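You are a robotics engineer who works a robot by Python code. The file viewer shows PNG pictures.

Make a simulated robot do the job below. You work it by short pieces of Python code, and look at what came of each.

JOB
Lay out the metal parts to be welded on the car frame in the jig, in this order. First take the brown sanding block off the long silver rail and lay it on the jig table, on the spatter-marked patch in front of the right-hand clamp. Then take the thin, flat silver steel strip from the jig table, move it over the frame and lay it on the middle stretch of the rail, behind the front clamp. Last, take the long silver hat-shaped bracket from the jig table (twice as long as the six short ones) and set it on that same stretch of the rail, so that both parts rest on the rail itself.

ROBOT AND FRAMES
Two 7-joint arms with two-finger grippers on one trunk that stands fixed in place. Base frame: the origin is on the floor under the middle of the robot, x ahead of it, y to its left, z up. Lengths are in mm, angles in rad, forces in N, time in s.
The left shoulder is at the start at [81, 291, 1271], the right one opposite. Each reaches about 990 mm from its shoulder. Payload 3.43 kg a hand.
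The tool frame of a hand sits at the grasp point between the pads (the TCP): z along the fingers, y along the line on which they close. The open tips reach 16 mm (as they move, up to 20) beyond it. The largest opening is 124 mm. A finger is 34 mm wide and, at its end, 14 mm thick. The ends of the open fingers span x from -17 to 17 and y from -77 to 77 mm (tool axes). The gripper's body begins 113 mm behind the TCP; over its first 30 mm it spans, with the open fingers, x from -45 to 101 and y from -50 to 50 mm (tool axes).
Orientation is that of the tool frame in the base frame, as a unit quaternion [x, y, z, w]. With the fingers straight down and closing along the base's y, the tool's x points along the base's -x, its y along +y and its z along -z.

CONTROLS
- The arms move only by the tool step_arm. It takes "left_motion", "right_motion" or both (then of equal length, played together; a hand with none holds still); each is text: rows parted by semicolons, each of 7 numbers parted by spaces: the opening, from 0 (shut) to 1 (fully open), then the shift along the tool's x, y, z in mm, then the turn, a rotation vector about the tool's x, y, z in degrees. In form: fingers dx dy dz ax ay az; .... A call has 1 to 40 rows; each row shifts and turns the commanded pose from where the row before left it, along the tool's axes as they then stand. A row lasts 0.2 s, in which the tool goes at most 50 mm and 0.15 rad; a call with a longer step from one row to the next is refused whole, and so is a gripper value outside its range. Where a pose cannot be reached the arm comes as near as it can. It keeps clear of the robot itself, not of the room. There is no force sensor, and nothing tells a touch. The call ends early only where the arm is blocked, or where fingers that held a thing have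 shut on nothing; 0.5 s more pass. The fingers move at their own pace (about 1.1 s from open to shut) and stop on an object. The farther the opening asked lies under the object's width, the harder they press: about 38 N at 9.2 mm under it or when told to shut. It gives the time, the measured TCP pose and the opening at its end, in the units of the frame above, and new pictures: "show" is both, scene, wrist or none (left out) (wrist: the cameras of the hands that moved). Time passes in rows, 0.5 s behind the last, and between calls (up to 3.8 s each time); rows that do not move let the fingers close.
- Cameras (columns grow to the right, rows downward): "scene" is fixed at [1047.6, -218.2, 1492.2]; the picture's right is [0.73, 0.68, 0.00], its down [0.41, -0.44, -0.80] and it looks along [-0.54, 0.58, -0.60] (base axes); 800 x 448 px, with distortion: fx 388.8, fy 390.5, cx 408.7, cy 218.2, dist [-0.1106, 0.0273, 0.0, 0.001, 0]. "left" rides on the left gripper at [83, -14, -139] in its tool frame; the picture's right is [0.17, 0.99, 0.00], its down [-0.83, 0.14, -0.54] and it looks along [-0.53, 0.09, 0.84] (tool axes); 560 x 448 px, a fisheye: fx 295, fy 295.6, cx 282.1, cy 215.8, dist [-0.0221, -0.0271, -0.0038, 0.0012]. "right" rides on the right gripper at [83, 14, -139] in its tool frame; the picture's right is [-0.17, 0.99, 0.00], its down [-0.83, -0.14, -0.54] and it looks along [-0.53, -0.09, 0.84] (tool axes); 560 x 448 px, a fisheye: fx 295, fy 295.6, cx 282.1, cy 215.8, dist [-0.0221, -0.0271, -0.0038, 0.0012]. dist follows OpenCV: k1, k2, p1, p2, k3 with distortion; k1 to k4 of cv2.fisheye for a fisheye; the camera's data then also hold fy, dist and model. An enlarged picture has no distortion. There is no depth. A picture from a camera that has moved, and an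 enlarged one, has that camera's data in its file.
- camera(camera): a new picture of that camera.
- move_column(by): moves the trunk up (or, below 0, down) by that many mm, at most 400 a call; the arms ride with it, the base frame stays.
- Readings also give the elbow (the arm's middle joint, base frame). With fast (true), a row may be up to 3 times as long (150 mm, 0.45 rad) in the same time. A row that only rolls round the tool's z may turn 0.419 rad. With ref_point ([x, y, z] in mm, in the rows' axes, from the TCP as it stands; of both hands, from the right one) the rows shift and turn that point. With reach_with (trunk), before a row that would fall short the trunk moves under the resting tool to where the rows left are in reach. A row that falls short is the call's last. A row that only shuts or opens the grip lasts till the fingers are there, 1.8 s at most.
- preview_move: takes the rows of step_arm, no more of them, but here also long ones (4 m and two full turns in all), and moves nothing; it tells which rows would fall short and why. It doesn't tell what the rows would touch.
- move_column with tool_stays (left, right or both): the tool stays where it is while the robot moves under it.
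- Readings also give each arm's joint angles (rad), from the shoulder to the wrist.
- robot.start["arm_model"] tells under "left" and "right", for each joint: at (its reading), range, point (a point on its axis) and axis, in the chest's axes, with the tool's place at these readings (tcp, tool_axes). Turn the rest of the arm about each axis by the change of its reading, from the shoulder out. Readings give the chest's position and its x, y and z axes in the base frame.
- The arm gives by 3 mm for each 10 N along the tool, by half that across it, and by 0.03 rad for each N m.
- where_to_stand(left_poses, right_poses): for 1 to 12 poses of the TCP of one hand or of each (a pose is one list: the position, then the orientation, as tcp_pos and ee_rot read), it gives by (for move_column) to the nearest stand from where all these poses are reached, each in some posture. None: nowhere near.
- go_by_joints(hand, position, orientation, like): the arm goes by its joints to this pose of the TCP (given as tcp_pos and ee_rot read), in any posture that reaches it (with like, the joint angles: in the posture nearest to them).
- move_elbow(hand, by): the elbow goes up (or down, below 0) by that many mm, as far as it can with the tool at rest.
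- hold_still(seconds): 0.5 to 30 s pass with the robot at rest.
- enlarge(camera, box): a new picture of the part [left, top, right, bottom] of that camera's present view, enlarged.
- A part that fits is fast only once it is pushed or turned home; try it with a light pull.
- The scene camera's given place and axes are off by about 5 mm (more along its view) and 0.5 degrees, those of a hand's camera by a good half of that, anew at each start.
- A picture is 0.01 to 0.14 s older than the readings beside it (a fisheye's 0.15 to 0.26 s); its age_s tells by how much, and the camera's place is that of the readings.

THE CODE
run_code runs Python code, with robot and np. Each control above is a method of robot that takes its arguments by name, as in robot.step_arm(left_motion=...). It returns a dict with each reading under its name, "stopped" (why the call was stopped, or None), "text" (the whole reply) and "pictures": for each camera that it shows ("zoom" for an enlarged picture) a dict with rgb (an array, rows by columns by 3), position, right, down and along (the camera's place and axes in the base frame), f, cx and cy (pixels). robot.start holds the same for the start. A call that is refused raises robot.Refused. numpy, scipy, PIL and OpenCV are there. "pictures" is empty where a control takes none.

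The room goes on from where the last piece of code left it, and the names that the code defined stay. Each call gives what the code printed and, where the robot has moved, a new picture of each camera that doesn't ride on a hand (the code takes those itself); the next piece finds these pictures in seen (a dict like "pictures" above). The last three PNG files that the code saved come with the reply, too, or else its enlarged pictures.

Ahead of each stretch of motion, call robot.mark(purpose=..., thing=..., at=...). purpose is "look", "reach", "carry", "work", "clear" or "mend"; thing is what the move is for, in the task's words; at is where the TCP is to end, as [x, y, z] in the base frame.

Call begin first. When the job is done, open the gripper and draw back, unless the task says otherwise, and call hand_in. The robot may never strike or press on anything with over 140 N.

Request:
begin()

```text
The code runs in /workdir/runs/start0.
clock: 0.0
left_tcp_pos: [498.5, 539.8, 1199.4]
left_ee_rot: [0.0, 1.0, 0.0, 0.0]
left_finger_gap: 123.9
left_joint angles: [0.145, 2.344, 0.391, 1.648, -1.407, 0.702, 2.005]
left_elbow: [207.2, 557.0, 1520.7]
right_tcp_pos: [433.8, 1.0, 1194.7]
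right_ee_rot: [0.0, 1.0, 0.0, 0.001]
right_finger_gap: 124.1
right_joint angles: [2.82, 0.063, -1.677, 1.782, -1.337, 0.707, -2.948]
right_elbow: [371.0, -280.5, 1528.0]
trunk travel left (down, up): [-427.0, 164.0]
chest position: [63.9, -0.7, 1281.1]
chest axes: [[0.873, 0.0, -0.4877], [0.0, 1.0, 0.0], [0.4877, 0.0, 0.873]]
at 0 s; pictures: scene
```

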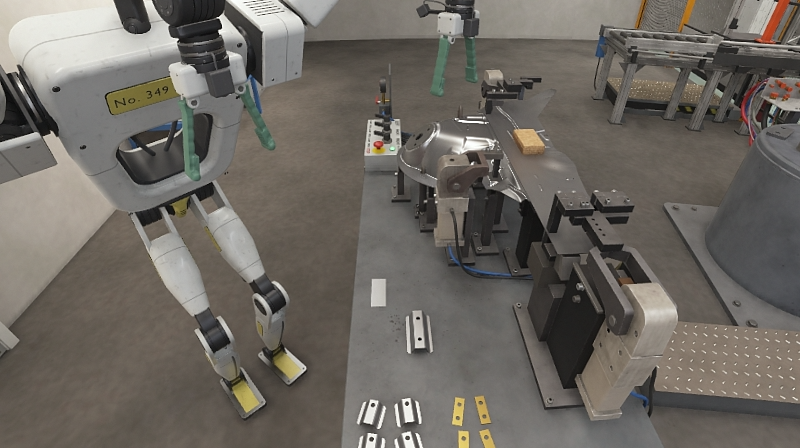

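```python
print(robot.start.keys())
print(robot.start['text'])
print(robot.start['arm_model'])
from PIL import Image
import cv2
P={}
for c in ['scene','left','right']:
    r=robot.camera(camera=c)
    p=r['pictures'][c]; P[c]=p
    print(c,{k:v for k,v in p.items() if k!='rgb'})
    Image.fromarray(p['rgb']).resize((p['rgb'].shape[1]*2,p['rgb'].shape[0]*2),Image.LANCZOS).save(c+'0.png')
```

```text
dict_keys(['stopped', 'text', 'clock', 'left_tcp_pos', 'left_ee_rot', 'left_finger_gap', 'left_joint angles', 'left_elbow', 'right_tcp_pos', 'right_ee_rot', 'right_finger_gap', 'right_joint angles', 'right_elbow', 'trunk travel left (down, up)', 'chest position', 'chest axes', 'pictures', 'arm_model'])
clock: 0.0
left_tcp_pos: [498.5, 539.8, 1199.4]
left_ee_rot: [0.0, 1.0, 0.0, 0.0]
left_finger_gap: 123.9
left_joint angles: [0.145, 2.344, 0.391, 1.648, -1.407, 0.702, 2.005]
left_elbow: [207.2, 557.0, 1520.7]
right_tcp_pos: [433.8, 1.0, 1194.7]
right_ee_rot: [0.0, 1.0, 0.0, 0.001]
right_finger_gap: 124.1
right_joint angles: [2.82, 0.063, -1.677, 1.782, -1.337, 0.707, -2.948]
right_elbow: [371.0, -280.5, 1528.0]
trunk travel left (down, up): [-427.0, 164.0]
chest position: [63.9, -0.7, 1281.1]
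chest axes: [[0.873, 0.0, -0.4877], [0.0, 1.0, 0.0], [0.4877, 0.0, 0.873]]
{'left': {'at': [0.14573, 2.34433, 0.39026, 1.64759, -1.40708, 0.70145, 2.00521], 'range': [[-1.15192, 2.96706], [-0.40143, 2.56563], [-2.56563, 2.56563], [0.03491, 2.51327], [-1.46608, 1.46608], [-2.00713, 2.00713], [-3.00197, 3.00197]], 'point': [[20.0, 216.0, 0.0], [20.0, 291.0, 0.0], [8.3, 373.6, 79.8], [9.1, 557.7, 279.0], [250.1, 492.1, 398.1], [299.1, 539.1, 355.2], [325.9, 539.1, 307.2]], 'axis': [[0.0, -1.0, 0.0], [0.9894, 0.0, 0.1452], [0.1014, -0.7154, -0.6913], [0.4724, 0.6462, -0.5994], [0.034, -0.693, -0.7202], [-0.792, 0.4208, -0.4423], [-0.4876, 0.0, 0.8731]], 'slides': [False, False, False, False, False, False, False], 'tcp': [418.5, 539.0, 141.3], 'tool_axes': [[-0.8731, -0.0001, -0.4876], [0.0, 1.0, 0.0], [0.4876, 0.0, -0.8731]]}, 'right': {'at': [2.81993, 0.06196, -1.67726, 1.78128, -1.3371, 0.70703, -2.94804], 'range': [[-1.15192, 2.96706], [-0.40143, 2.56563], [-2.56563, 2.56563], [0.03491, 2.51327], [-1.46608, 1.46608], [-2.00713, 2.00713], [-3.00197, 3.00197]], 'point': [[20.0, -216.1, 0.0], [20.0, -291.0, 0.0], [56.4, -298.1, 109.3], [145.3, -283.0, 365.2], [170.2, -7.9, 347.4], [244.7, 2.1, 319.1], [271.6, 2.1, 271.1]], 'axis': [[0.0, -1.0, 0.0], [0.9487, 0.0, -0.3161], [0.3155, -0.062, 0.9469], [-0.9413, 0.1061, 0.3206], [0.3337, 0.1467, 0.9312], [-0.1676, 0.9813, -0.0946], [0.4885, -0.0007, -0.8726]], 'slides': [False, False, False, False, False, False, False], 'tcp': [364.4, 2.0, 105.3], 'tool_axes': [[-0.8726, -0.0001, -0.4885], [0.0003, 1.0, -0.0006], [0.4885, -0.0007, -0.8726]]}}
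scene {'position': array([1047.6, -218.2, 1492.2]), 'right': array([0.7329, 0.6803, 0.    ]), 'down': array([ 0.4102, -0.4419, -0.7977]), 'along': array([-0.5427,  0.5847, -0.603 ]), 'f': 388.8, 'cx': 408.7, 'cy': 218.2, 'fy': 390.5, 'dist': array([-0.1106,  0.0273,  0.    ,  0.001 ,  0.    ]), 'model': 'radial', 'age_s': 0.02}
left {'position': array([ 416.1,  524.7, 1338.8]), 'right': array([-1.658e-01,  9.862e-01,  4.000e-04]), 'down': array([0.8309, 0.1394, 0.5386]), 'along': array([ 0.5312,  0.0897, -0.8425]), 'f': 295.0, 'cx': 282.1, 'cy': 215.8, 'fy': 295.6, 'dist': array([-0.0221, -0.0271, -0.0038,  0.0012]), 'model': 'fisheye', 'age_s': 0.188}
right {'position': array([ 349.4,   15.6, 1332.2]), 'right': array([1.665e-01, 9.860e-01, 5.000e-04]), 'down': array([ 0.8293, -0.1403,  0.5408]), 'along': array([ 0.5333, -0.0897, -0.8412]), 'f': 295.0, 'cx': 282.1, 'cy': 215.8, 'fy': 295.6, 'dist': array([-0.0221, -0.0271, -0.0038,  0.0012]), 'model': 'fisheye', 'age_s': 0.183}
at 0 s; pictures: scene0.png, left0.png, right0.png
```

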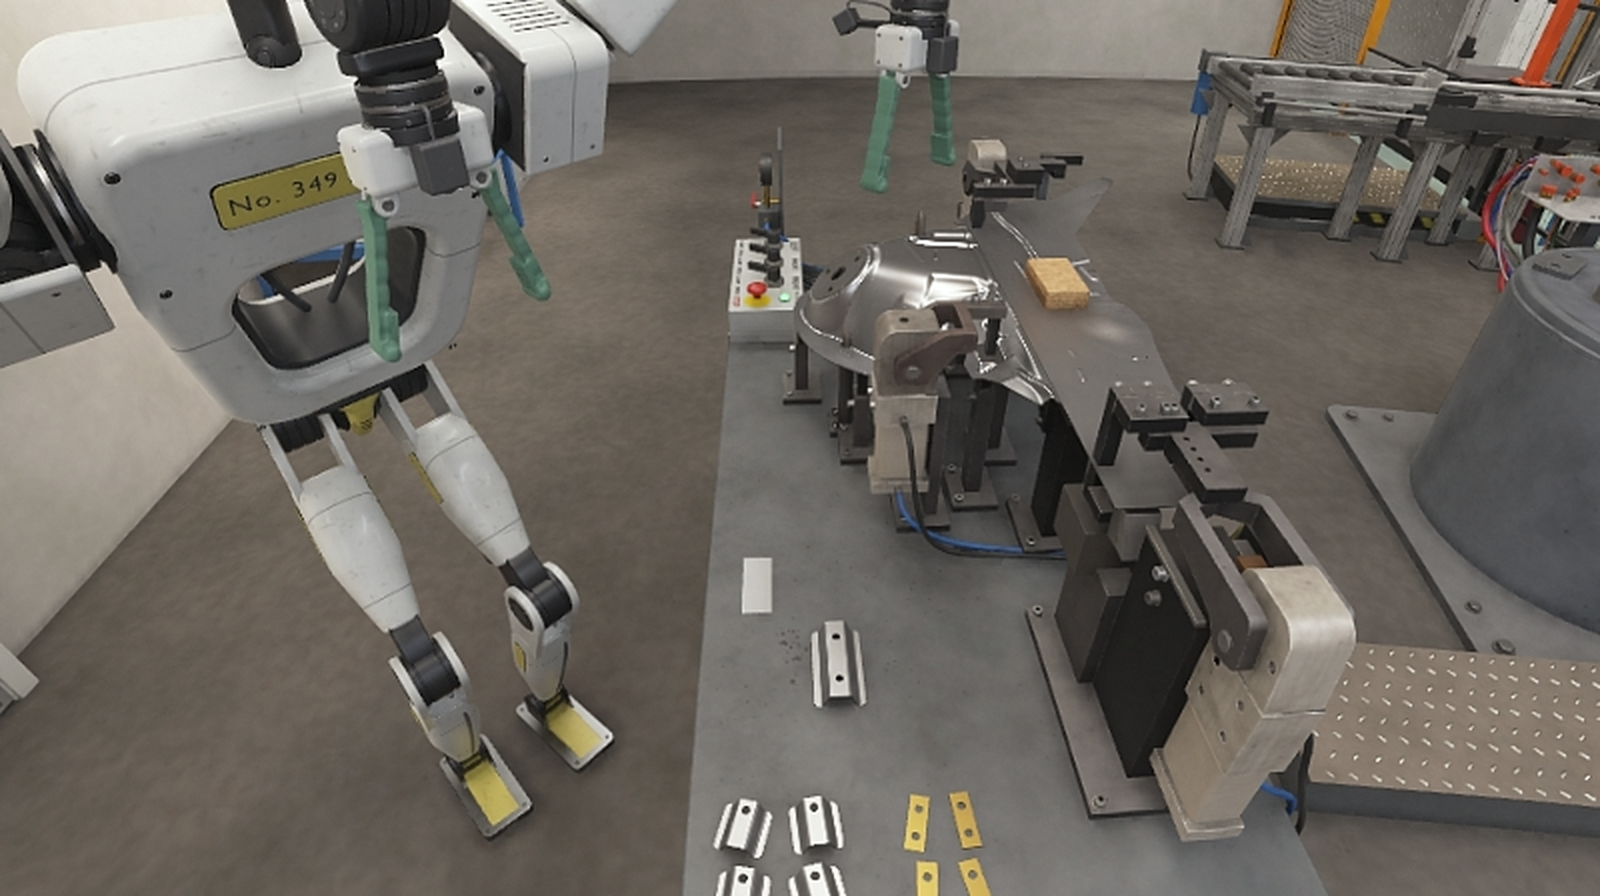

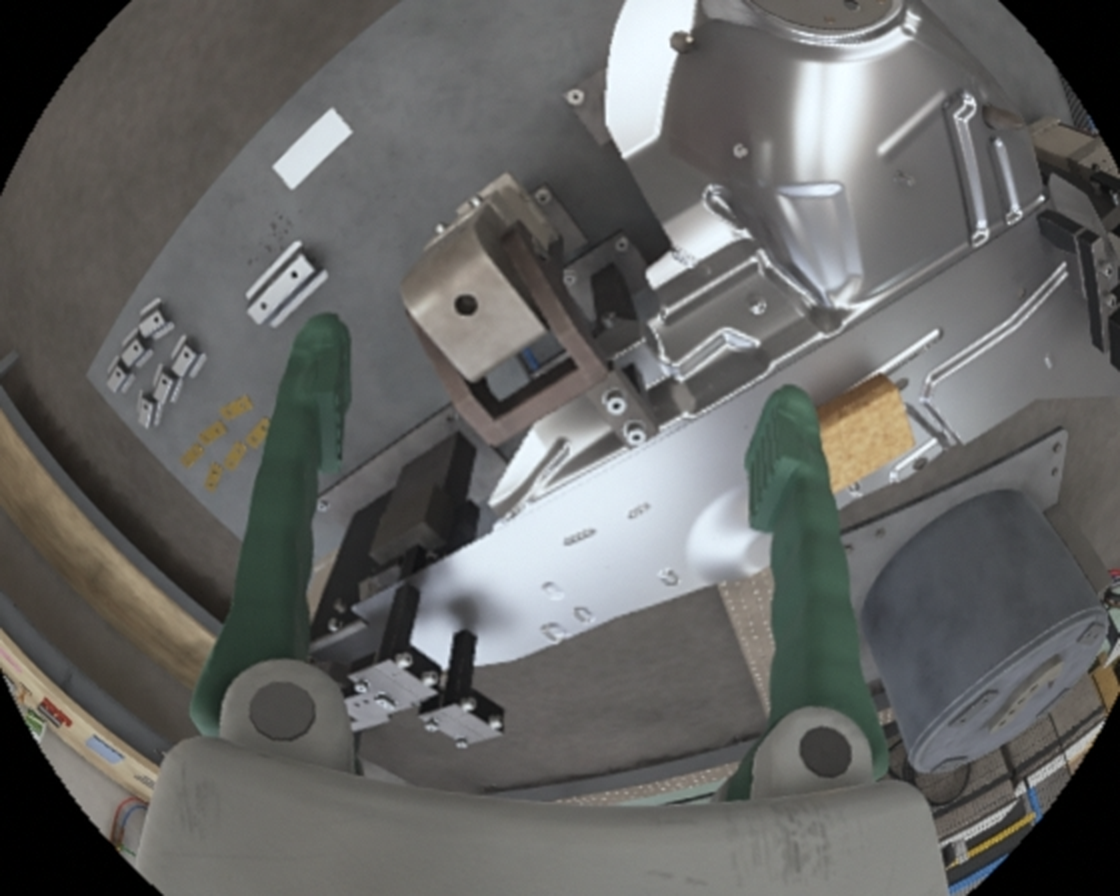

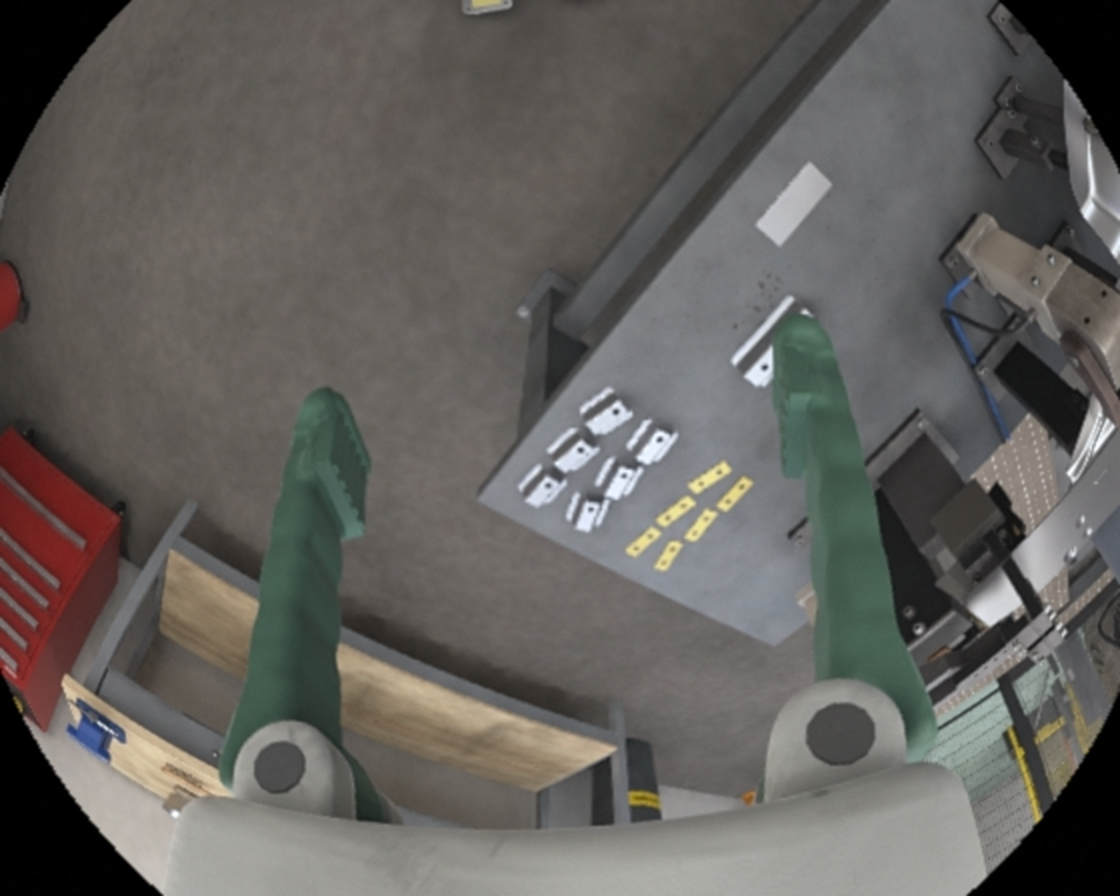

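```python
from scipy.spatial.transform import Rotation as Rot
def ray(p,u,v):
    K=np.array([[p['f'],0,p['cx']],[0,p.get('fy',p['f']),p['cy']],[0,0,1.]])
    pt=np.array([[[u,v]]],float)
    m=p.get('model',None)
    if m=='fisheye':
        n=cv2.fisheye.undistortPoints(pt,K,np.array(p['dist'],float))[0,0]
    elif p.get('dist',None) is not None and m is not None:
        n=cv2.undistortPointsIter(pt,K,np.array(p['dist'],float),None,None,(3,100,1e-9))[0,0]
    else:
        n=np.array([(u-p['cx'])/K[0,0],(v-p['cy'])/K[1,1]])
    d=n[0]*np.array(p['right'])+n[1]*np.array(p['down'])+np.array(p['along'])
    return np.array(p['position'],float),d/np.linalg.norm(d)
def proj(p,X):
    X=np.atleast_2d(np.array(X,float))-np.array(p['position'])
    c=np.stack([X@np.array(p['right']),X@np.array(p['down']),X@np.array(p['along'])],1)
    K=np.array([[p['f'],0,p['cx']],[0,p.get('fy',p['f']),p['cy']],[0,0,1.]])
    m=p.get('model',None)
    if m=='fisheye':
        return cv2.fisheye.projectPoints(c[None],np.zeros(3),np.zeros(3),K,np.array(p['dist'],float))[0].reshape(-1,2)
    d=np.array(p['dist'],float) if (p.get('dist',None) is not None and m is not None) else np.zeros(5)
    return cv2.projectPoints(c,np.zeros(3),np.zeros(3),K,d)[0].reshape(-1,2)
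def tri(*rs):
    A=np.zeros((3,3));b=np.zeros(3)
    for o,d in rs:
        M=np.eye(3)-np.outer(d,d);A+=M;b+=M@o
    X=np.linalg.solve(A,b)
    return X,[float(np.linalg.norm(np.cross(X-o,d))) for o,d in rs]
def onz(p,u,v,z):
    o,d=ray(p,u,v);return o+d*(z-o[2])/d[2]
Z={}
def zoom(cam,box,name):
    r=robot.enlarge(camera=cam,box=box);p=r['pictures']['zoom'];Z[name]=p
    Image.fromarray(p['rgb']).save(name+'.png')
    print(name,p['rgb'].shape,{k:v for k,v in p.items() if k!='rgb'})
    return p
np.set_printoptions(precision=2,suppress=True)
zoom('scene',[350,265,450,365],'s_parts')
zoom('scene',[470,90,590,210],'s_rail')
zoom('left',[110,40,200,170],'l_parts');
```

```text
s_parts (448, 800, 3) {'position': array([1047.6, -218.2, 1492.2]), 'right': array([0.73, 0.68, 0.  ]), 'down': array([ 0.41, -0.44, -0.8 ]), 'along': array([-0.54,  0.58, -0.6 ]), 'f': 1704.1, 'cx': 439.3, 'cy': -204.7, 'age_s': 0.02}
s_rail (448, 800, 3) {'position': array([1047.6, -218.2, 1492.2]), 'right': array([0.73, 0.68, 0.  ]), 'down': array([ 0.41, -0.44, -0.8 ]), 'along': array([-0.54,  0.58, -0.6 ]), 'f': 1404.9, 'cx': -50.1, 'cy': 477.5, 'age_s': 0.02}
l_parts (560, 560, 3) {'position': array([ 416.1,  524.7, 1338.8]), 'right': array([-0.17,  0.99,  0.  ]), 'down': array([0.83, 0.14, 0.54]), 'along': array([ 0.53,  0.09, -0.84]), 'f': 835.9, 'cx': 741.2, 'cy': 694.3, 'age_s': 0.188}
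at 0 s; pictures: s_parts.png, s_rail.png, l_parts.png
```

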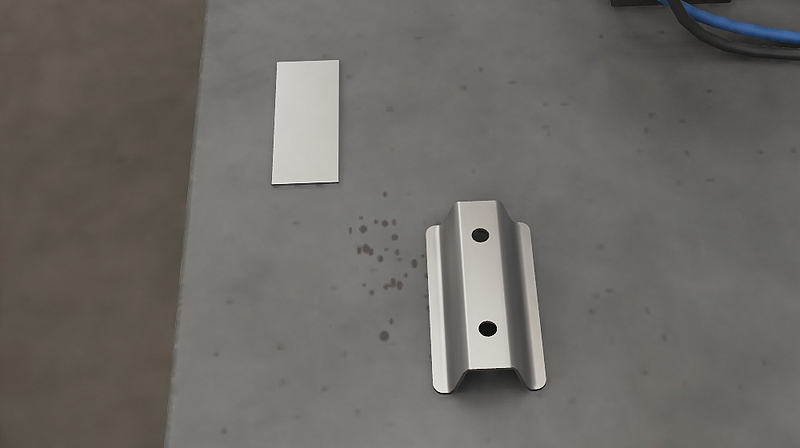

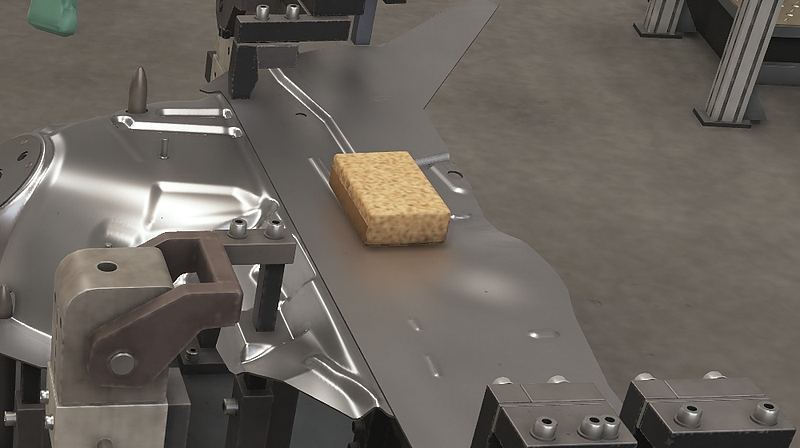

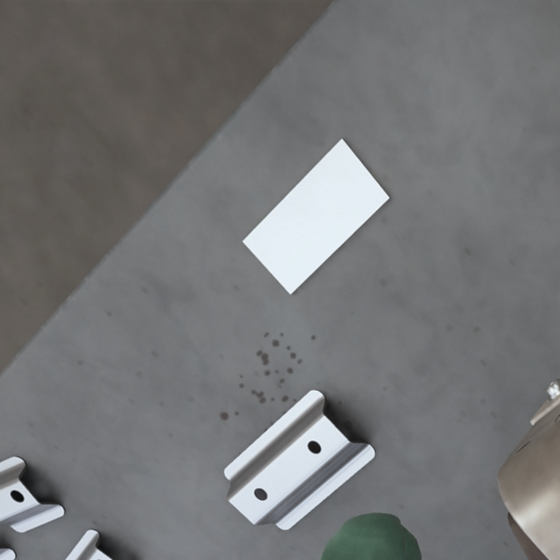

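```python
zoom('right',[340,70,450,200],'r_parts')
zoom('left',[360,150,490,280],'l_block')
zoom('left',[230,180,400,350],'l_rail');
```

```text
r_parts (560, 560, 3) {'position': array([ 349.4,   15.6, 1332.2]), 'right': array([0.17, 0.99, 0.  ]), 'down': array([ 0.83, -0.14,  0.54]), 'along': array([ 0.53, -0.09, -0.84]), 'f': 961.7, 'cx': -169.0, 'cy': 611.8, 'age_s': 0.183}
l_block (560, 560, 3) {'position': array([ 416.1,  524.7, 1338.8]), 'right': array([-0.17,  0.99,  0.  ]), 'down': array([0.83, 0.14, 0.54]), 'along': array([ 0.53,  0.09, -0.84]), 'f': 892.4, 'cx': -241.9, 'cy': 283.2, 'age_s': 0.188}
l_rail (560, 560, 3) {'position': array([ 416.1,  524.7, 1338.8]), 'right': array([-0.17,  0.99,  0.  ]), 'down': array([0.83, 0.14, 0.54]), 'along': array([ 0.53,  0.09, -0.84]), 'f': 851.3, 'cx': 164.5, 'cy': 110.5, 'age_s': 0.188}
at 0 s; pictures: r_parts.png, l_block.png, l_rail.png
```

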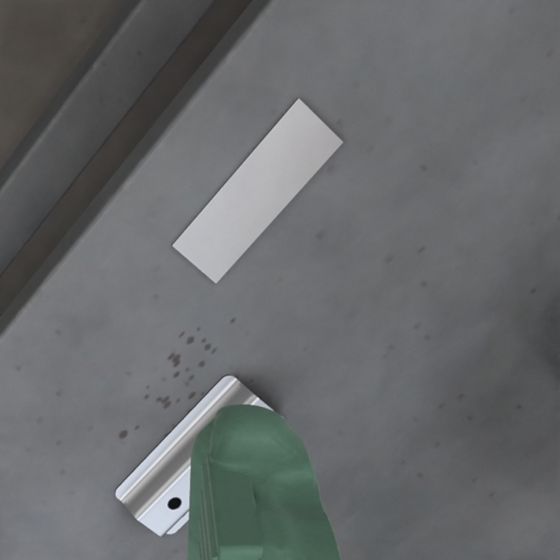

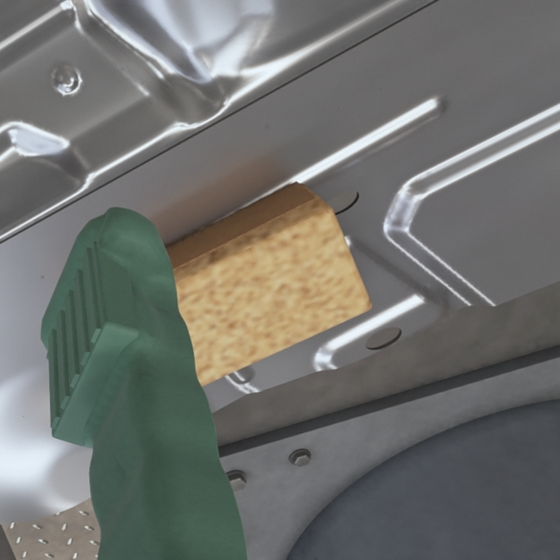

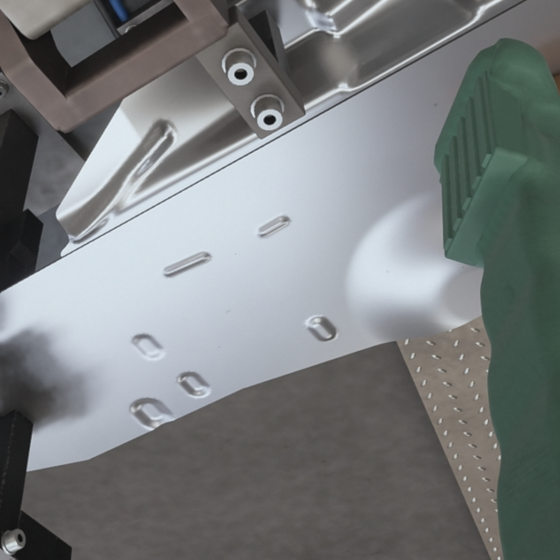

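```python
def T(**kw):
    return tri(*[ray(Z[k],*v) for k,v in kw.items()])
pts={
'sTL':dict(s_parts=(276.5,61.5),l_parts=(342,139),r_parts=(299,98)),
'sTR':dict(s_parts=(339,60),l_parts=(389,198),r_parts=(343,142)),
'sBR':dict(s_parts=(338.5,181.5),l_parts=(291,294),r_parts=(216,283)),
'sBL':dict(s_parts=(272,183),l_parts=(243,241),r_parts=(172,245)),
'spot':dict(s_parts=(384,336),l_parts=(224,416),r_parts=(123,435)),
'spot2':dict(s_parts=(385,194),l_parts=(313,337),r_parts=(233,321)),
'hole_near':dict(s_parts=(487.5,328.5),l_parts=(261,494),r_parts=(174.5,503.5)),
'hole_far':dict(s_parts=(480.5,235),l_parts=(314.5,447.5)),
'blkFL':dict(s_rail=(334,154),l_block=(327,200)),
'blkFR':dict(s_rail=(408,151),l_block=(371,305)),
'slot1':dict(s_rail=(415,325),l_rail=(274,227)),
'slot2':dict(s_rail=(433,365),l_rail=(187,264)),
'slot3':dict(s_rail=(543,334),l_rail=(321,328)),
'bolt1':dict(s_rail=(239,222),l_rail=(240,74)),
'bolt2':dict(s_rail=(276,223),l_rail=(270,120)),
'holeR':dict(s_rail=(456,174),l_block=(384,338)),
}
X={}
for k,v in pts.items():
    X[k],e=T(**v);print(k,X[k],np.round(e,1))
    if len(v)==3:
        ks=list(v)
        for a,b in [(0,1),(0,2),(1,2)]:
            print('    ',ks[a],ks[b],*T(**{ks[a]:v[ks[a]],ks[b]:v[ks[b]]}))
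```

```text
sTL [447.   274.12 698.89] [1.9 1.9 2.6]
     s_parts l_parts [448.13 272.79 698.6 ] [1.1665738198695337, 1.1665738198696347]
     s_parts r_parts [445.84 277.15 694.26] [0.9767776966000956, 0.9767776966002911]
     l_parts r_parts [445.84 274.2  703.71] [1.1704110179489102, 1.1704110179489902]
sTR [475.28 302.02 699.03] [2.1 2.1 2.7]
     s_parts l_parts [476.47 300.66 698.75] [1.3910593261272521, 1.3910593261272917]
     s_parts r_parts [474.32 305.43 694.22] [0.9211404796796508, 0.9211404796796763]
     l_parts r_parts [473.78 301.82 704.15] [1.1439093761316168, 1.1439093761316401]
sBR [545.97 231.71 698.94] [2.2 2.3 2.2]
     s_parts l_parts [546.91 230.5  698.87] [1.8686702580938044, 1.8686702580939585]
     s_parts r_parts [545.87 234.45 694.69] [0.49639563146238946, 0.4963956314623249]
     l_parts r_parts [543.83 231.74 703.98] [0.6442390554125017, 0.6442390554126702]
sBL [517.73 203.74 698.88] [2.3 2.3 2. ]
     s_parts l_parts [518.74 202.73 699.09] [2.0159366097713693, 2.0159366097714093]
     s_parts r_parts [517.46 206.35 694.45] [0.10960214902616974, 0.10960214902612393]
     l_parts r_parts [515.84 203.71 703.5 ] [0.7109723775991496, 0.7109723775990335]
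spot [640.73 172.65 699.12] [2.5 2.8 1.7]
     s_parts l_parts [641.43 171.61 699.21] [2.468632326395201, 2.4686323263953334]
     s_parts r_parts [641.49 175.   695.39] [0.041616168583845675, 0.04161616858383308]
     l_parts r_parts [637.63 172.81 704.27] [0.18608739280550074, 0.18608739280554193]
spot2 [572.54 243.83 698.72] [2.4 2.5 2.1]
     s_parts l_parts [573.39 242.59 698.52] [2.080246555717953, 2.0802465557177534]
     s_parts r_parts [572.74 246.67 694.57] [0.5197218057732934, 0.5197218057732538]
     l_parts r_parts [570.05 243.76 704.06] [0.43253741720207034, 0.43253741720209915]
hole_near [688.93 202.77 720.67] [2.4 2.7 1.8]
     s_parts l_parts [689.66 201.67 720.74] [2.3144174852624815, 2.314417485262652]
     s_parts r_parts [689.83 205.21 717.26] [0.12750238756203724, 0.1275023875620586]
     l_parts r_parts [685.54 202.78 725.54] [0.218147139588296, 0.2181471395881268]
hole_far [646.25 245.25 720.61] [2. 2.]
blkFL [ 544.83  785.43 1009.47] [0.4 0.4]
blkFR [ 588.49  828.26 1011.8 ] [0.3 0.3]
slot1 [706.05 633.9  980.17] [0.9 0.9]
slot2 [740.78 592.2  980.85] [0.2 0.2]
slot3 [777.94 680.32 981.17] [0. 0.]
bolt1 [ 583.45  584.   1036.47] [0.7 0.7]
bolt2 [ 603.3   601.23 1036.29] [0.9 0.9]
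holeR [617.5  866.29 988.06] [0.7 0.7]
at 0 s; pictures: none, as the robot has not moved
```

```python
s2=np.sqrt(.5)
U=np.array([s2,-s2,0]);W=np.array([s2,s2,0]);ZZ=np.array([0,0,1.])
def J(X): X=np.array(X);return np.array([X@U,X@W,X[2]])
def B(a,b,z): return a*U+b*W+z*ZZ
for k in X: print(k,J(X[k]))
def ortho(p,a0,a1,b0,b1,z,sc=1.5,grid=50):
    aa,bb=np.meshgrid(np.arange(a0,a1,1/sc),np.arange(b1,b0,-1/sc))
    Q=aa.reshape(-1,1)*U+bb.reshape(-1,1)*W+z*ZZ
    uv=proj(p,Q).astype(np.float32).reshape(aa.shape+(2,))
    im=cv2.remap(p['rgb'],uv[...,0],uv[...,1],cv2.INTER_CUBIC)
    im=np.ascontiguousarray(im)
    if grid:
        ov=im.copy()
        for a in range(int(np.ceil(a0/grid)*grid),int(a1),grid):
            x=int((a-a0)*sc);cv2.line(ov,(x,0),(x,im.shape[0]),(255,255,0),1);cv2.putText(im,str(a),(x+2,12),0,.4,(255,0,0),1)
        for b in range(int(np.ceil(b0/grid)*grid),int(b1),grid):
            y=int((b1-b)*sc);cv2.line(ov,(0,y),(im.shape[1],y),(255,255,0),1);cv2.putText(im,str(b),(2,y-2),0,.4,(255,0,0),1)
        im=cv2.addWeighted(im,.8,ov,.2,0)
    return im
zoom('scene',[430,60,640,260],'s_railbig')
zoom('left',[170,100,540,400],'l_railbig')
Image.fromarray(np.vstack([ortho(Z['s_railbig'],-450,400,750,1120,980),ortho(P['left'],-450,400,750,1120,980)])).save('o_rail.png')
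Image.fromarray(np.vstack([ortho(P['scene'],0,700,430,900,699),ortho(P['right'],0,700,430,900,699)])).save('o_tab.png')
```

```text
sTL [122.24 509.91 698.89]
sTR [122.51 549.64 699.03]
sBR [222.21 549.9  698.94]
sBL [222.03 510.15 698.88]
spot [330.98 575.14 699.12]
spot2 [232.43 577.26 698.72]
hole_near [343.77 630.52 720.67]
hole_far [283.55 630.38 720.61]
blkFL [-170.13  940.64 1009.47]
blkFR [-169.54 1001.79 1011.8 ]
slot1 [ 51.01 947.49 980.17]
slot2 [105.07 942.56 980.85]
slot3 [  69.03 1031.14  981.17]
bolt1 [  -0.38  825.51 1036.47]
bolt2 [   1.47  851.73 1036.29]
holeR [-175.92 1049.2   988.06]
s_railbig (448, 800, 3) {'position': array([1047.6, -218.2, 1492.2]), 'right': array([0.73, 0.68, 0.  ]), 'down': array([ 0.41, -0.44, -0.8 ]), 'along': array([-0.54,  0.58, -0.6 ]), 'f': 830.9, 'cx': 116.3, 'cy': 355.5, 'age_s': 0.02}
l_railbig (560, 560, 3) {'position': array([ 416.1,  524.7, 1338.8]), 'right': array([-0.17,  0.99,  0.  ]), 'down': array([0.83, 0.14, 0.54]), 'along': array([ 0.53,  0.09, -0.84]), 'f': 200.0, 'cx': 130.9, 'cy': 130.9, 'age_s': 0.188}
at 0 s; pictures: l_railbig.png, o_rail.png, o_tab.png
```

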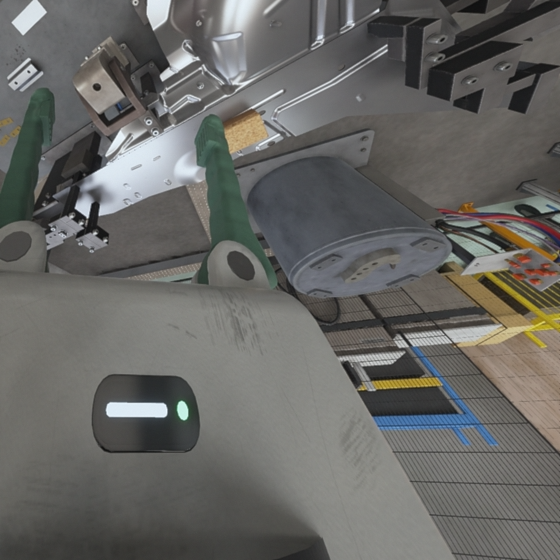

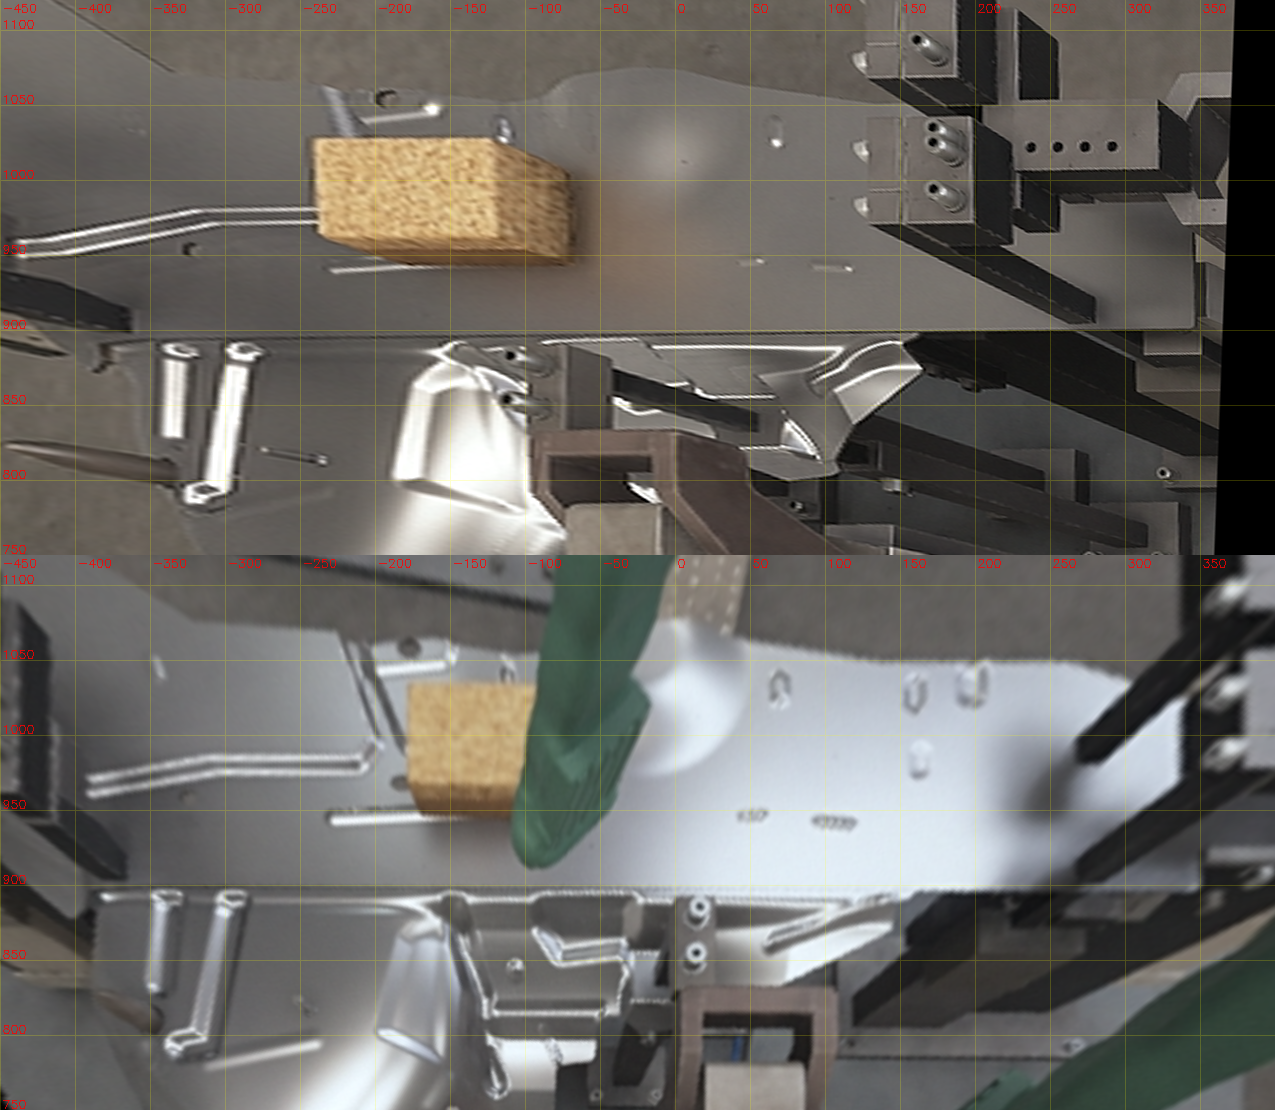

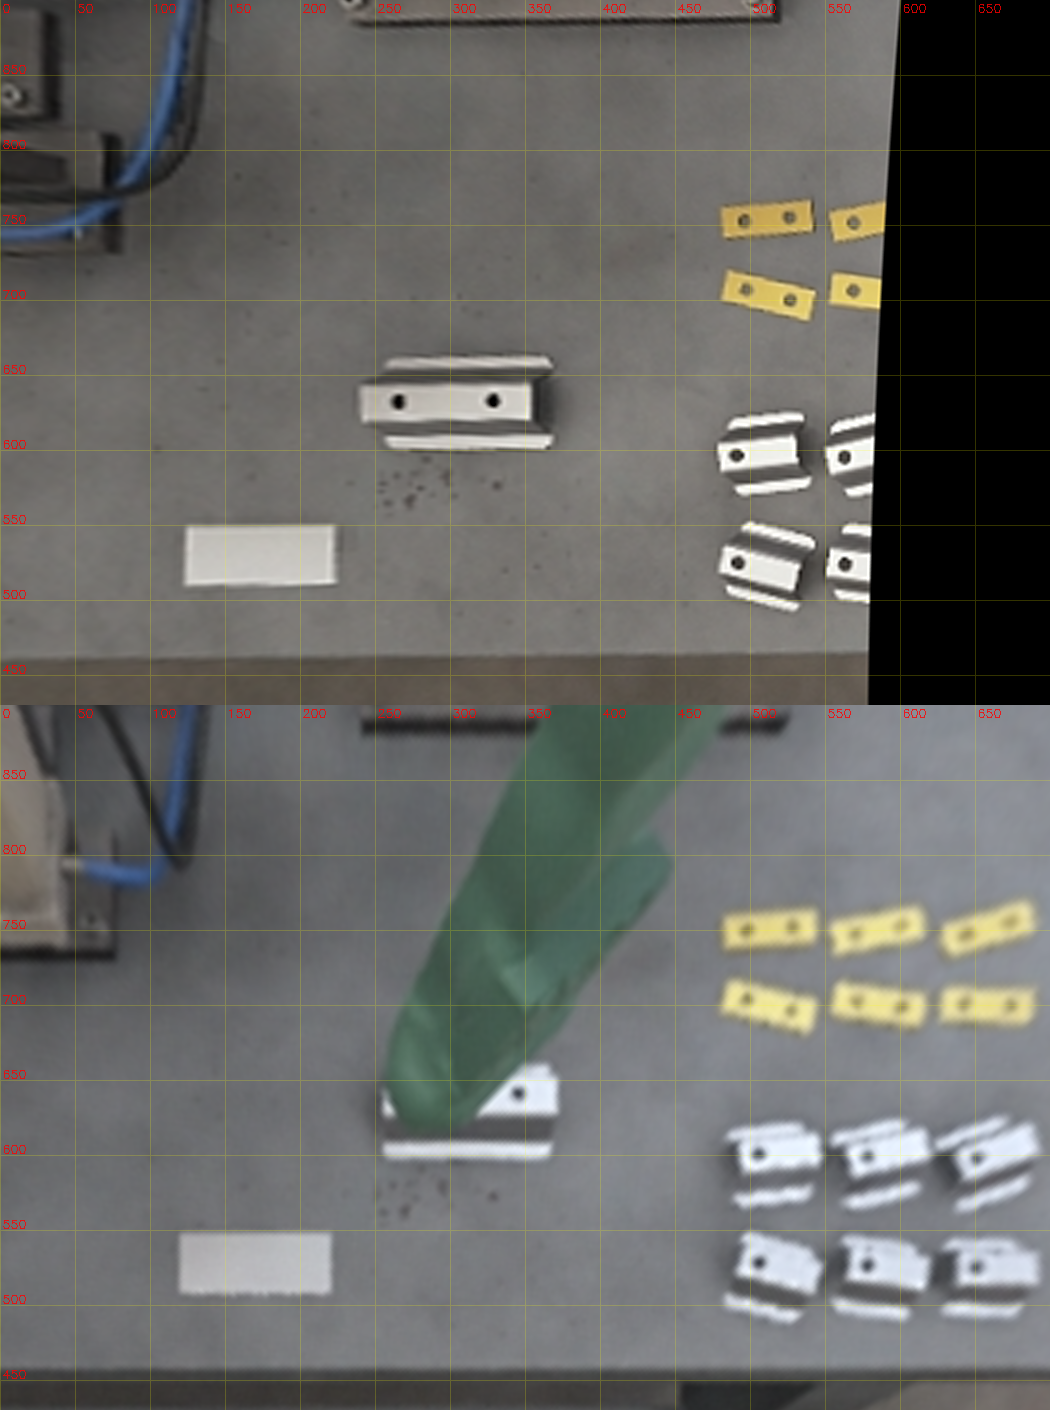

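```python
zoom('scene',[365,295,435,345],'s_patch')
zoom('scene',[170,110,290,190],'s_fing')
zoom('scene',[500,135,600,205],'s_mid');
```

```text
s_patch (448, 800, 3) {'position': array([1047.6, -218.2, 1492.2]), 'right': array([0.73, 0.68, 0.  ]), 'down': array([ 0.41, -0.44, -0.8 ]), 'along': array([-0.54,  0.58, -0.6 ]), 'f': 3405.0, 'cx': 477.7, 'cy': -672.9, 'age_s': 0.02}
s_fing (448, 800, 3) {'position': array([1047.6, -218.2, 1492.2]), 'right': array([0.73, 0.68, 0.  ]), 'down': array([ 0.41, -0.44, -0.8 ]), 'along': array([-0.54,  0.58, -0.6 ]), 'f': 2049.0, 'cx': 1379.0, 'cy': 597.4, 'age_s': 0.02}
s_mid (448, 800, 3) {'position': array([1047.6, -218.2, 1492.2]), 'right': array([0.73, 0.68, 0.  ]), 'down': array([ 0.41, -0.44, -0.8 ]), 'along': array([-0.54,  0.58, -0.6 ]), 'f': 2413.4, 'cx': -496.7, 'cy': 529.9, 'age_s': 0.02}
at 0 s; pictures: s_patch.png, s_fing.png, s_mid.png
```

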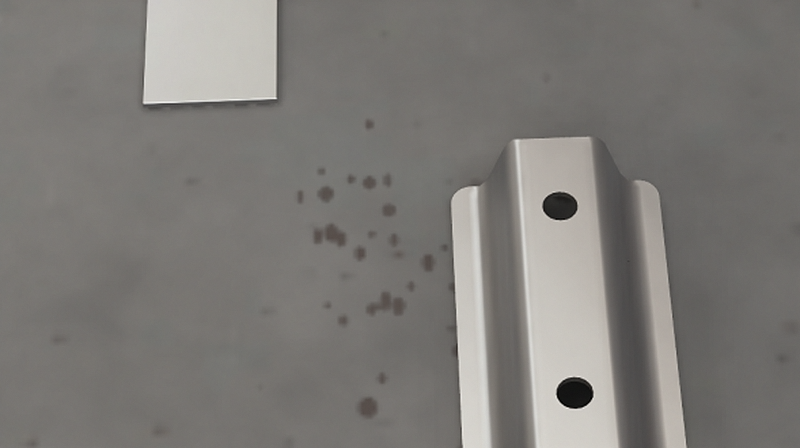

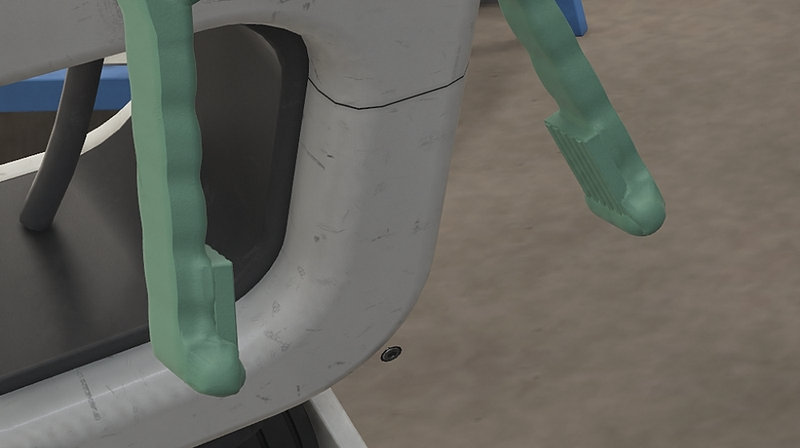

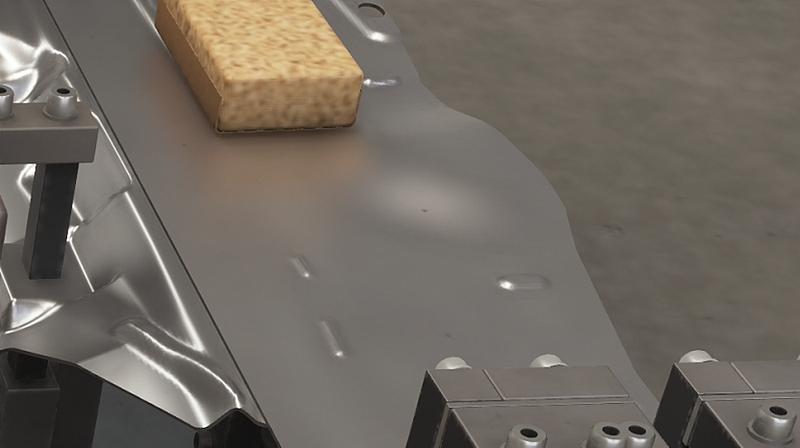

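```python
sp=[(369,124),(321,171),(351,179),(369,183),(388,180),(326,194),(300,197),(389,210),(318,236),(332,233),(341,239),(372,234),(393,240),(360,253),(445,247),(428,263),(411,286),(386,300),(398,306),(372,309),(327,305),(343,320),(452,287),(455,350),(382,378),(368,407),(476,182)]
S=np.array([J(onz(Z['s_patch'],u,v,699)) for u,v in sp]);print(S.mean(0),S.std(0),S.min(0),S.max(0))
for n,(u,v,z) in dict(topL=(513,139,720.6),topR=(596,137,720.6),footL=(480,186,701),footR=(630,180,701),flL=(451,200,701),flR=(660,195,701)).items(): print(n,J(onz(Z['s_patch'],u,v,z)))
for n,(u,v,z) in dict(bl=(217,132,980),br=(356,125,980),tl=(221,84,1010),tr=(364,74,1010)).items(): print(n,J(onz(Z['s_mid'],u,v,z)))
for n,(u,v,z) in dict(fl=(334,154,1010),fr=(408,151,1010)).items(): print(n,J(onz(Z['s_rail'],u,v,z)))
R0=Rot.from_quat([0,1,0,0])
Rg=Rot.from_euler('z',-45,degrees=True)*R0
print(Rg.as_matrix(),Rg.as_quat())
def pose(p,R=Rg): return list(map(float,p))+list(map(float,R.as_quat()))
for p in [B(-120,972,1008),B(-120,972,1130),B(280,560,728),B(172,530,718),B(313,630,725),B(60,985,1000),B(60,985,1130)]:
    print(p,robot.where_to_stand(left_poses=[pose(p)])['text'])
print(robot.where_to_stand(left_poses=[pose(p) for p in [B(-120,972,1008),B(-120,972,1130),B(280,560,728),B(172,530,718),B(313,630,725),B(60,985,1000),B(60,985,1130)]])['text'])
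zoom('scene',[420,135,520,255],'s_clamp')
zoom('left',[190,80,340,230],'l_clamp');
```

```text
[280.6 580.6 699. ] [23.12 12.72  0.  ] [234.77 558.77 699.  ] [332.31 609.75 699.  ]
topL [259.71 620.24 720.6 ]
topR [259.87 643.98 720.6 ]
footL [260.32 610.79 701.  ]
footR [259.77 654.26 701.  ]
flL [265.01 602.27 701.  ]
flR [265.47 662.51 701.  ]
bl [-66.95 943.79 980.  ]
br [ -71.27 1008.45  980.  ]
tl [ -54.76  936.8  1010.  ]
tr [ -62.01 1002.58 1010.  ]
fl [-169.54  940.74 1010.  ]
fr [-173.11 1003.01 1010.  ]
[[-0.71  0.71  0.  ]
 [ 0.71  0.71  0.  ]
 [ 0.    0.   -1.  ]] [0.38 0.92 0.   0.  ]
[ 602.45  772.16 1008.  ] by: -100.0
[ 602.45  772.16 1130.  ] by: None
[593.97 197.99 728.  ] by: 0.0
[496.39 253.14 718.  ] by: 0.0
[666.8  224.15 725.  ] by: -200.0
[ 738.93  654.07 1000.  ] by: None
[ 738.93  654.07 1130.  ] by: None
by: None
s_clamp (448, 800, 3) {'position': array([1047.6, -218.2, 1492.2]), 'right': array([0.73, 0.68, 0.  ]), 'down': array([ 0.41, -0.44, -0.8 ]), 'along': array([-0.54,  0.58, -0.6 ]), 'f': 1439.4, 'cx': 170.2, 'cy': 310.9, 'age_s': 0.02}
l_clamp (560, 560, 3) {'position': array([ 416.1,  524.7, 1338.8]), 'right': array([-0.17,  0.99,  0.  ]), 'down': array([0.83, 0.14, 0.54]), 'along': array([ 0.53,  0.09, -0.84]), 'f': 983.0, 'cx': 346.9, 'cy': 510.7, 'age_s': 0.188}
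at 0 s; pictures: scene, s_clamp.png, l_clamp.png
```

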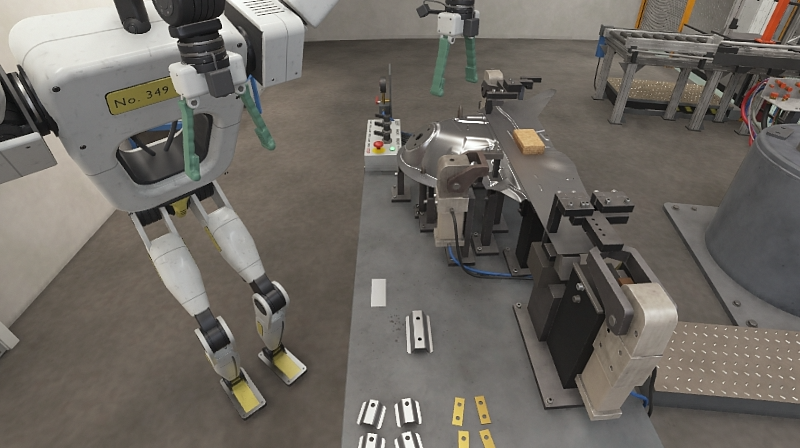

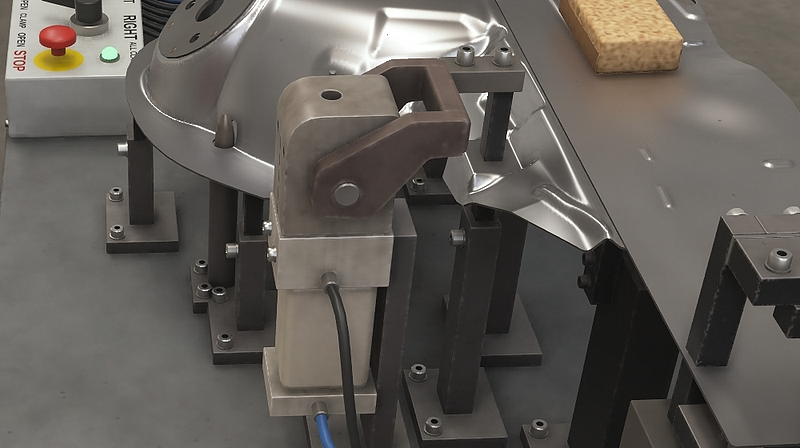

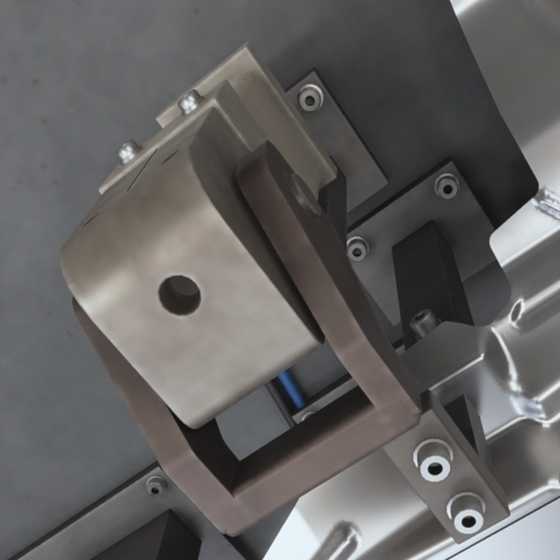

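```python
print(J(T(s_clamp=(331,94),l_clamp=(180,295))[0]))
print(J(T(s_clamp=(462,112),l_clamp=(226,532))[0]))
for z in [1000,1050]:
    print('z',z)
    for b in [920,940,960,980,1000]:
        print(b,[robot.where_to_stand(left_poses=[pose(B(a,b,z))])['by'] for a in [-120,-60,0,30,60,100]])
```

```text
[  35.99  727.41 1022.98]
[  79.46  806.48 1031.82]
z 1000
920 [-100.0, -100.0, -100.0, -100.0, -100.0, -100.0]
940 [-100.0, -100.0, -100.0, -100.0, -100.0, None]
960 [-100.0, -100.0, -100.0, None, None, None]
980 [None, None, None, None, None, None]
1000 [None, None, None, None, None, None]
z 1050
920 [0.0, 0.0, 0.0, 0.0, None, -100.0]
940 [0.0, 0.0, 0.0, -100.0, -100.0, None]
960 [0.0, 0.0, None, None, None, None]
980 [None, None, None, None, None, None]
1000 [None, None, None, None, None, None]
at 0 s; pictures: scene
```

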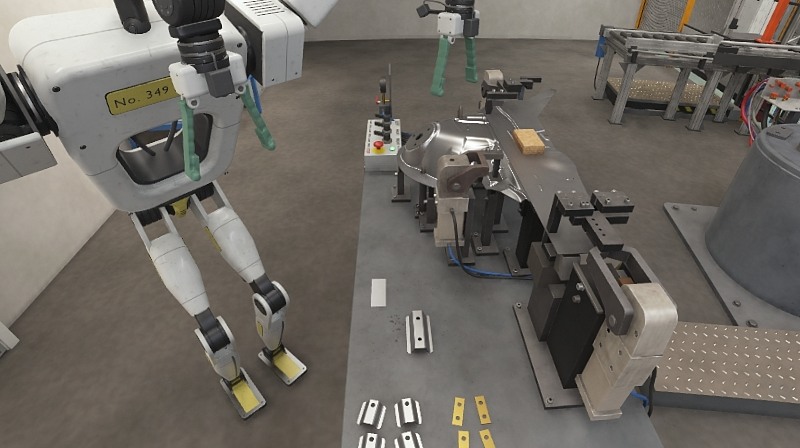

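```python
AM=robot.start['arm_model']['left']
def fk(q,AM=AM):
    Rm=np.eye(3);t=np.zeros(3);pts=[]
    for i in range(7):
        p=np.array(AM['point'][i]);ax=np.array(AM['axis'][i]);ax=ax/np.linalg.norm(ax)
        pts.append(Rm@p+t)
        Ri=Rot.from_rotvec(ax*(q[i]-AM['at'][i])).as_matrix()
        t=Rm@(p-Ri@p)+t;Rm=Rm@Ri
    return Rm@np.array(AM['tcp'])+t,Rm@np.array(AM['tool_axes']).T,np.array(pts)
last=robot.start
def chest(r): return np.array(r['chest position']),np.array(r['chest axes']).T
c,C=chest(last);p,Rm,pp=fk(last['left_joint angles']);print(c+C@p,C@Rm,[c+C@x for x in pp],np.linalg.norm(np.diff(pp,axis=0),axis=1))
cmd=dict(p=np.array(last['left_tcp_pos'],float),R=Rot.from_quat(last['left_ee_rot']),g=1.0)
def rows_from(poses,start=None):
    p,R=(cmd['p'],cmd['R']) if start is None else start
    out=[]
    for (g,q,Q) in poses:
        d=R.inv().apply(q-p);rv=(R.inv()*Q).as_rotvec(degrees=True)
        out.append('%.4f %.3f %.3f %.3f %.4f %.4f %.4f'%(g,*d,*rv));p,R=q,Q
    return '; '.join(out)
def lean(du=0,dw=0,yaw=0):
    # tool z leans toward +U by du, toward +W by dw (deg)
    return Rot.from_euler('z',yaw,degrees=True)*Rot.from_rotvec(U*np.radians(dw))*Rot.from_rotvec(-W*np.radians(du))*Rg
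print(J(lean(10,0).apply([0,0,1])),J(lean(0,10).apply([0,0,1])))
for dw in [0,3,6]:
    r=robot.preview_move(left_motion=rows_from([(1,B(-118,930,1090),lean(0,dw)),(1,B(-118,972,1045),lean(0,dw)),(1,B(-118,972,1008),lean(0,dw))]))
    print(dw,r['text'])
```

```text
[ 498.11  537.91 1200.07] [[-1.  0. -0.]
 [ 0.  1. -0.]
 [ 0. -0. -1.]] [array([  81.36,  215.3 , 1271.35]), array([  81.36,  290.3 , 1271.35]), array([ 110.11,  372.93, 1346.67]), array([ 208.06,  557.08, 1520.07]), array([ 476.49,  491.29, 1506.41]), array([ 498.35,  538.24, 1445.03]), array([ 498.3 ,  538.19, 1390.06])] [ 75.   115.45 271.25 276.71  80.31  54.97]
[ 0.17 -0.   -0.98] [-0.    0.17 -0.98]
0 every row is in reach
3 every row is in reach
6 every row is in reach
at 0 s; pictures: scene
```

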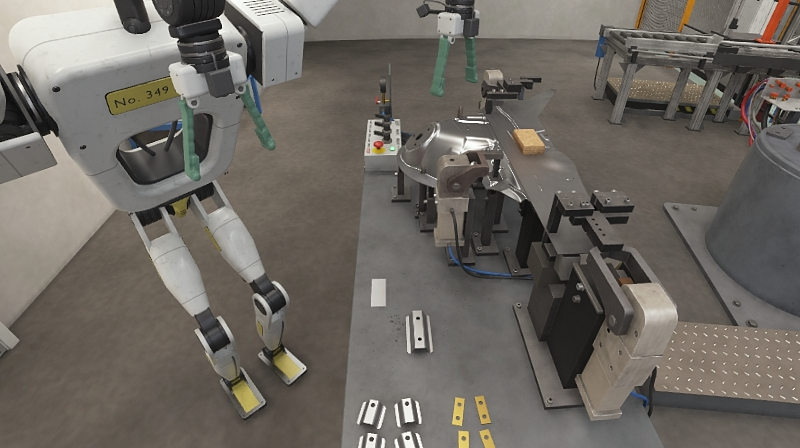

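```python
def pv(L): 
    return robot.preview_move(left_motion=rows_from([(1,B(*x[:3]),x[3] if len(x)>3 else Rg) for x in L]))['text']
print(pv([(-118,930,1090),(-118,972,1045),(-118,972,1008),(-118,960,1080),(100,750,1110),(280,560,900),(280,560,728),(280,560,780),(172,530,760),(172,530,718)]))
print(pv([(100,750,1110),(280,600,900),(313,630,780),(313,630,722)]))
for a,b in [(-60,940),(-25,930),(0,930),(55,945),(85,945),(55,985),(0,985),(100,985)]:
    print(a,b,pv([(100,750,1110),(a,b-30,1090),(a,b,1040),(a,b,1000)]))
for z in [1060,1080,1100,1120]: print(z,pv([(-118,972,z)]))
```

```text
left hand would fall short: row 6, 7, 8, 9, 10 (row 6: joint 2, 5 at its end (1 is at the shoulder); short by 79.0 mm and 0.0 rad; another posture of the arm reaches the last pose; with reach_with the robot looks for a place from which the rows are in reach)
left hand would fall short: row 2, 3, 4 (row 2: joint 2, 5 at its end (1 is at the shoulder); short by 69.0 mm and 0.0 rad; another posture of the arm reaches the last pose; with reach_with the robot looks for a place from which the rows are in reach)
-60 940 every row is in reach
-25 930 every row is in reach
0 930 every row is in reach
55 945 left hand would fall short: row 2, 3, 4 (row 2: joint 2, 5 at its end (1 is at the shoulder); short by 41.0 mm and 0.0 rad; another posture of the arm reaches the last pose; with reach_with the robot looks for a place from which the rows are in reach)
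85 945 left hand would fall short: row 2, 3, 4 (row 2: joint 2, 5 at its end (1 is at the shoulder); short by 54.0 mm and 0.017 rad; another posture of the arm reaches the last pose; with reach_with the robot looks for a place from which the rows are in reach)
55 985 left hand would fall short: row 2, 3, 4 (row 2: joint 2, 5 at its end (1 is at the shoulder); short by 85.0 mm and 0.0 rad; the last pose is in reach with the trunk moved by -50.0 mm; with reach_with the robot looks for a place from which the rows are in reach)
0 985 left hand would fall short: row 2, 3, 4 (row 2: joint 2 at its end (1 is at the shoulder); short by 65.0 mm and 0.0 rad; another posture of the arm reaches the last pose; with reach_with the robot looks for a place from which the rows are in reach)
100 985 left hand would fall short: row 2, 3, 4 (row 2: joint 2, 5 at its end (1 is at the shoulder); short by 105.0 mm and 0.0 rad; no clear posture reaches the last pose from here; it does with the tool turned by [0.367, -0.367, 0.0] rad about the base axes; with reach_with the robot looks for a place from which the rows are in reach)
1060 every row is in reach
1080 every row is in reach
1100 every row is in reach
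1120 every row is in reach
at 0 s; pictures: scene
```

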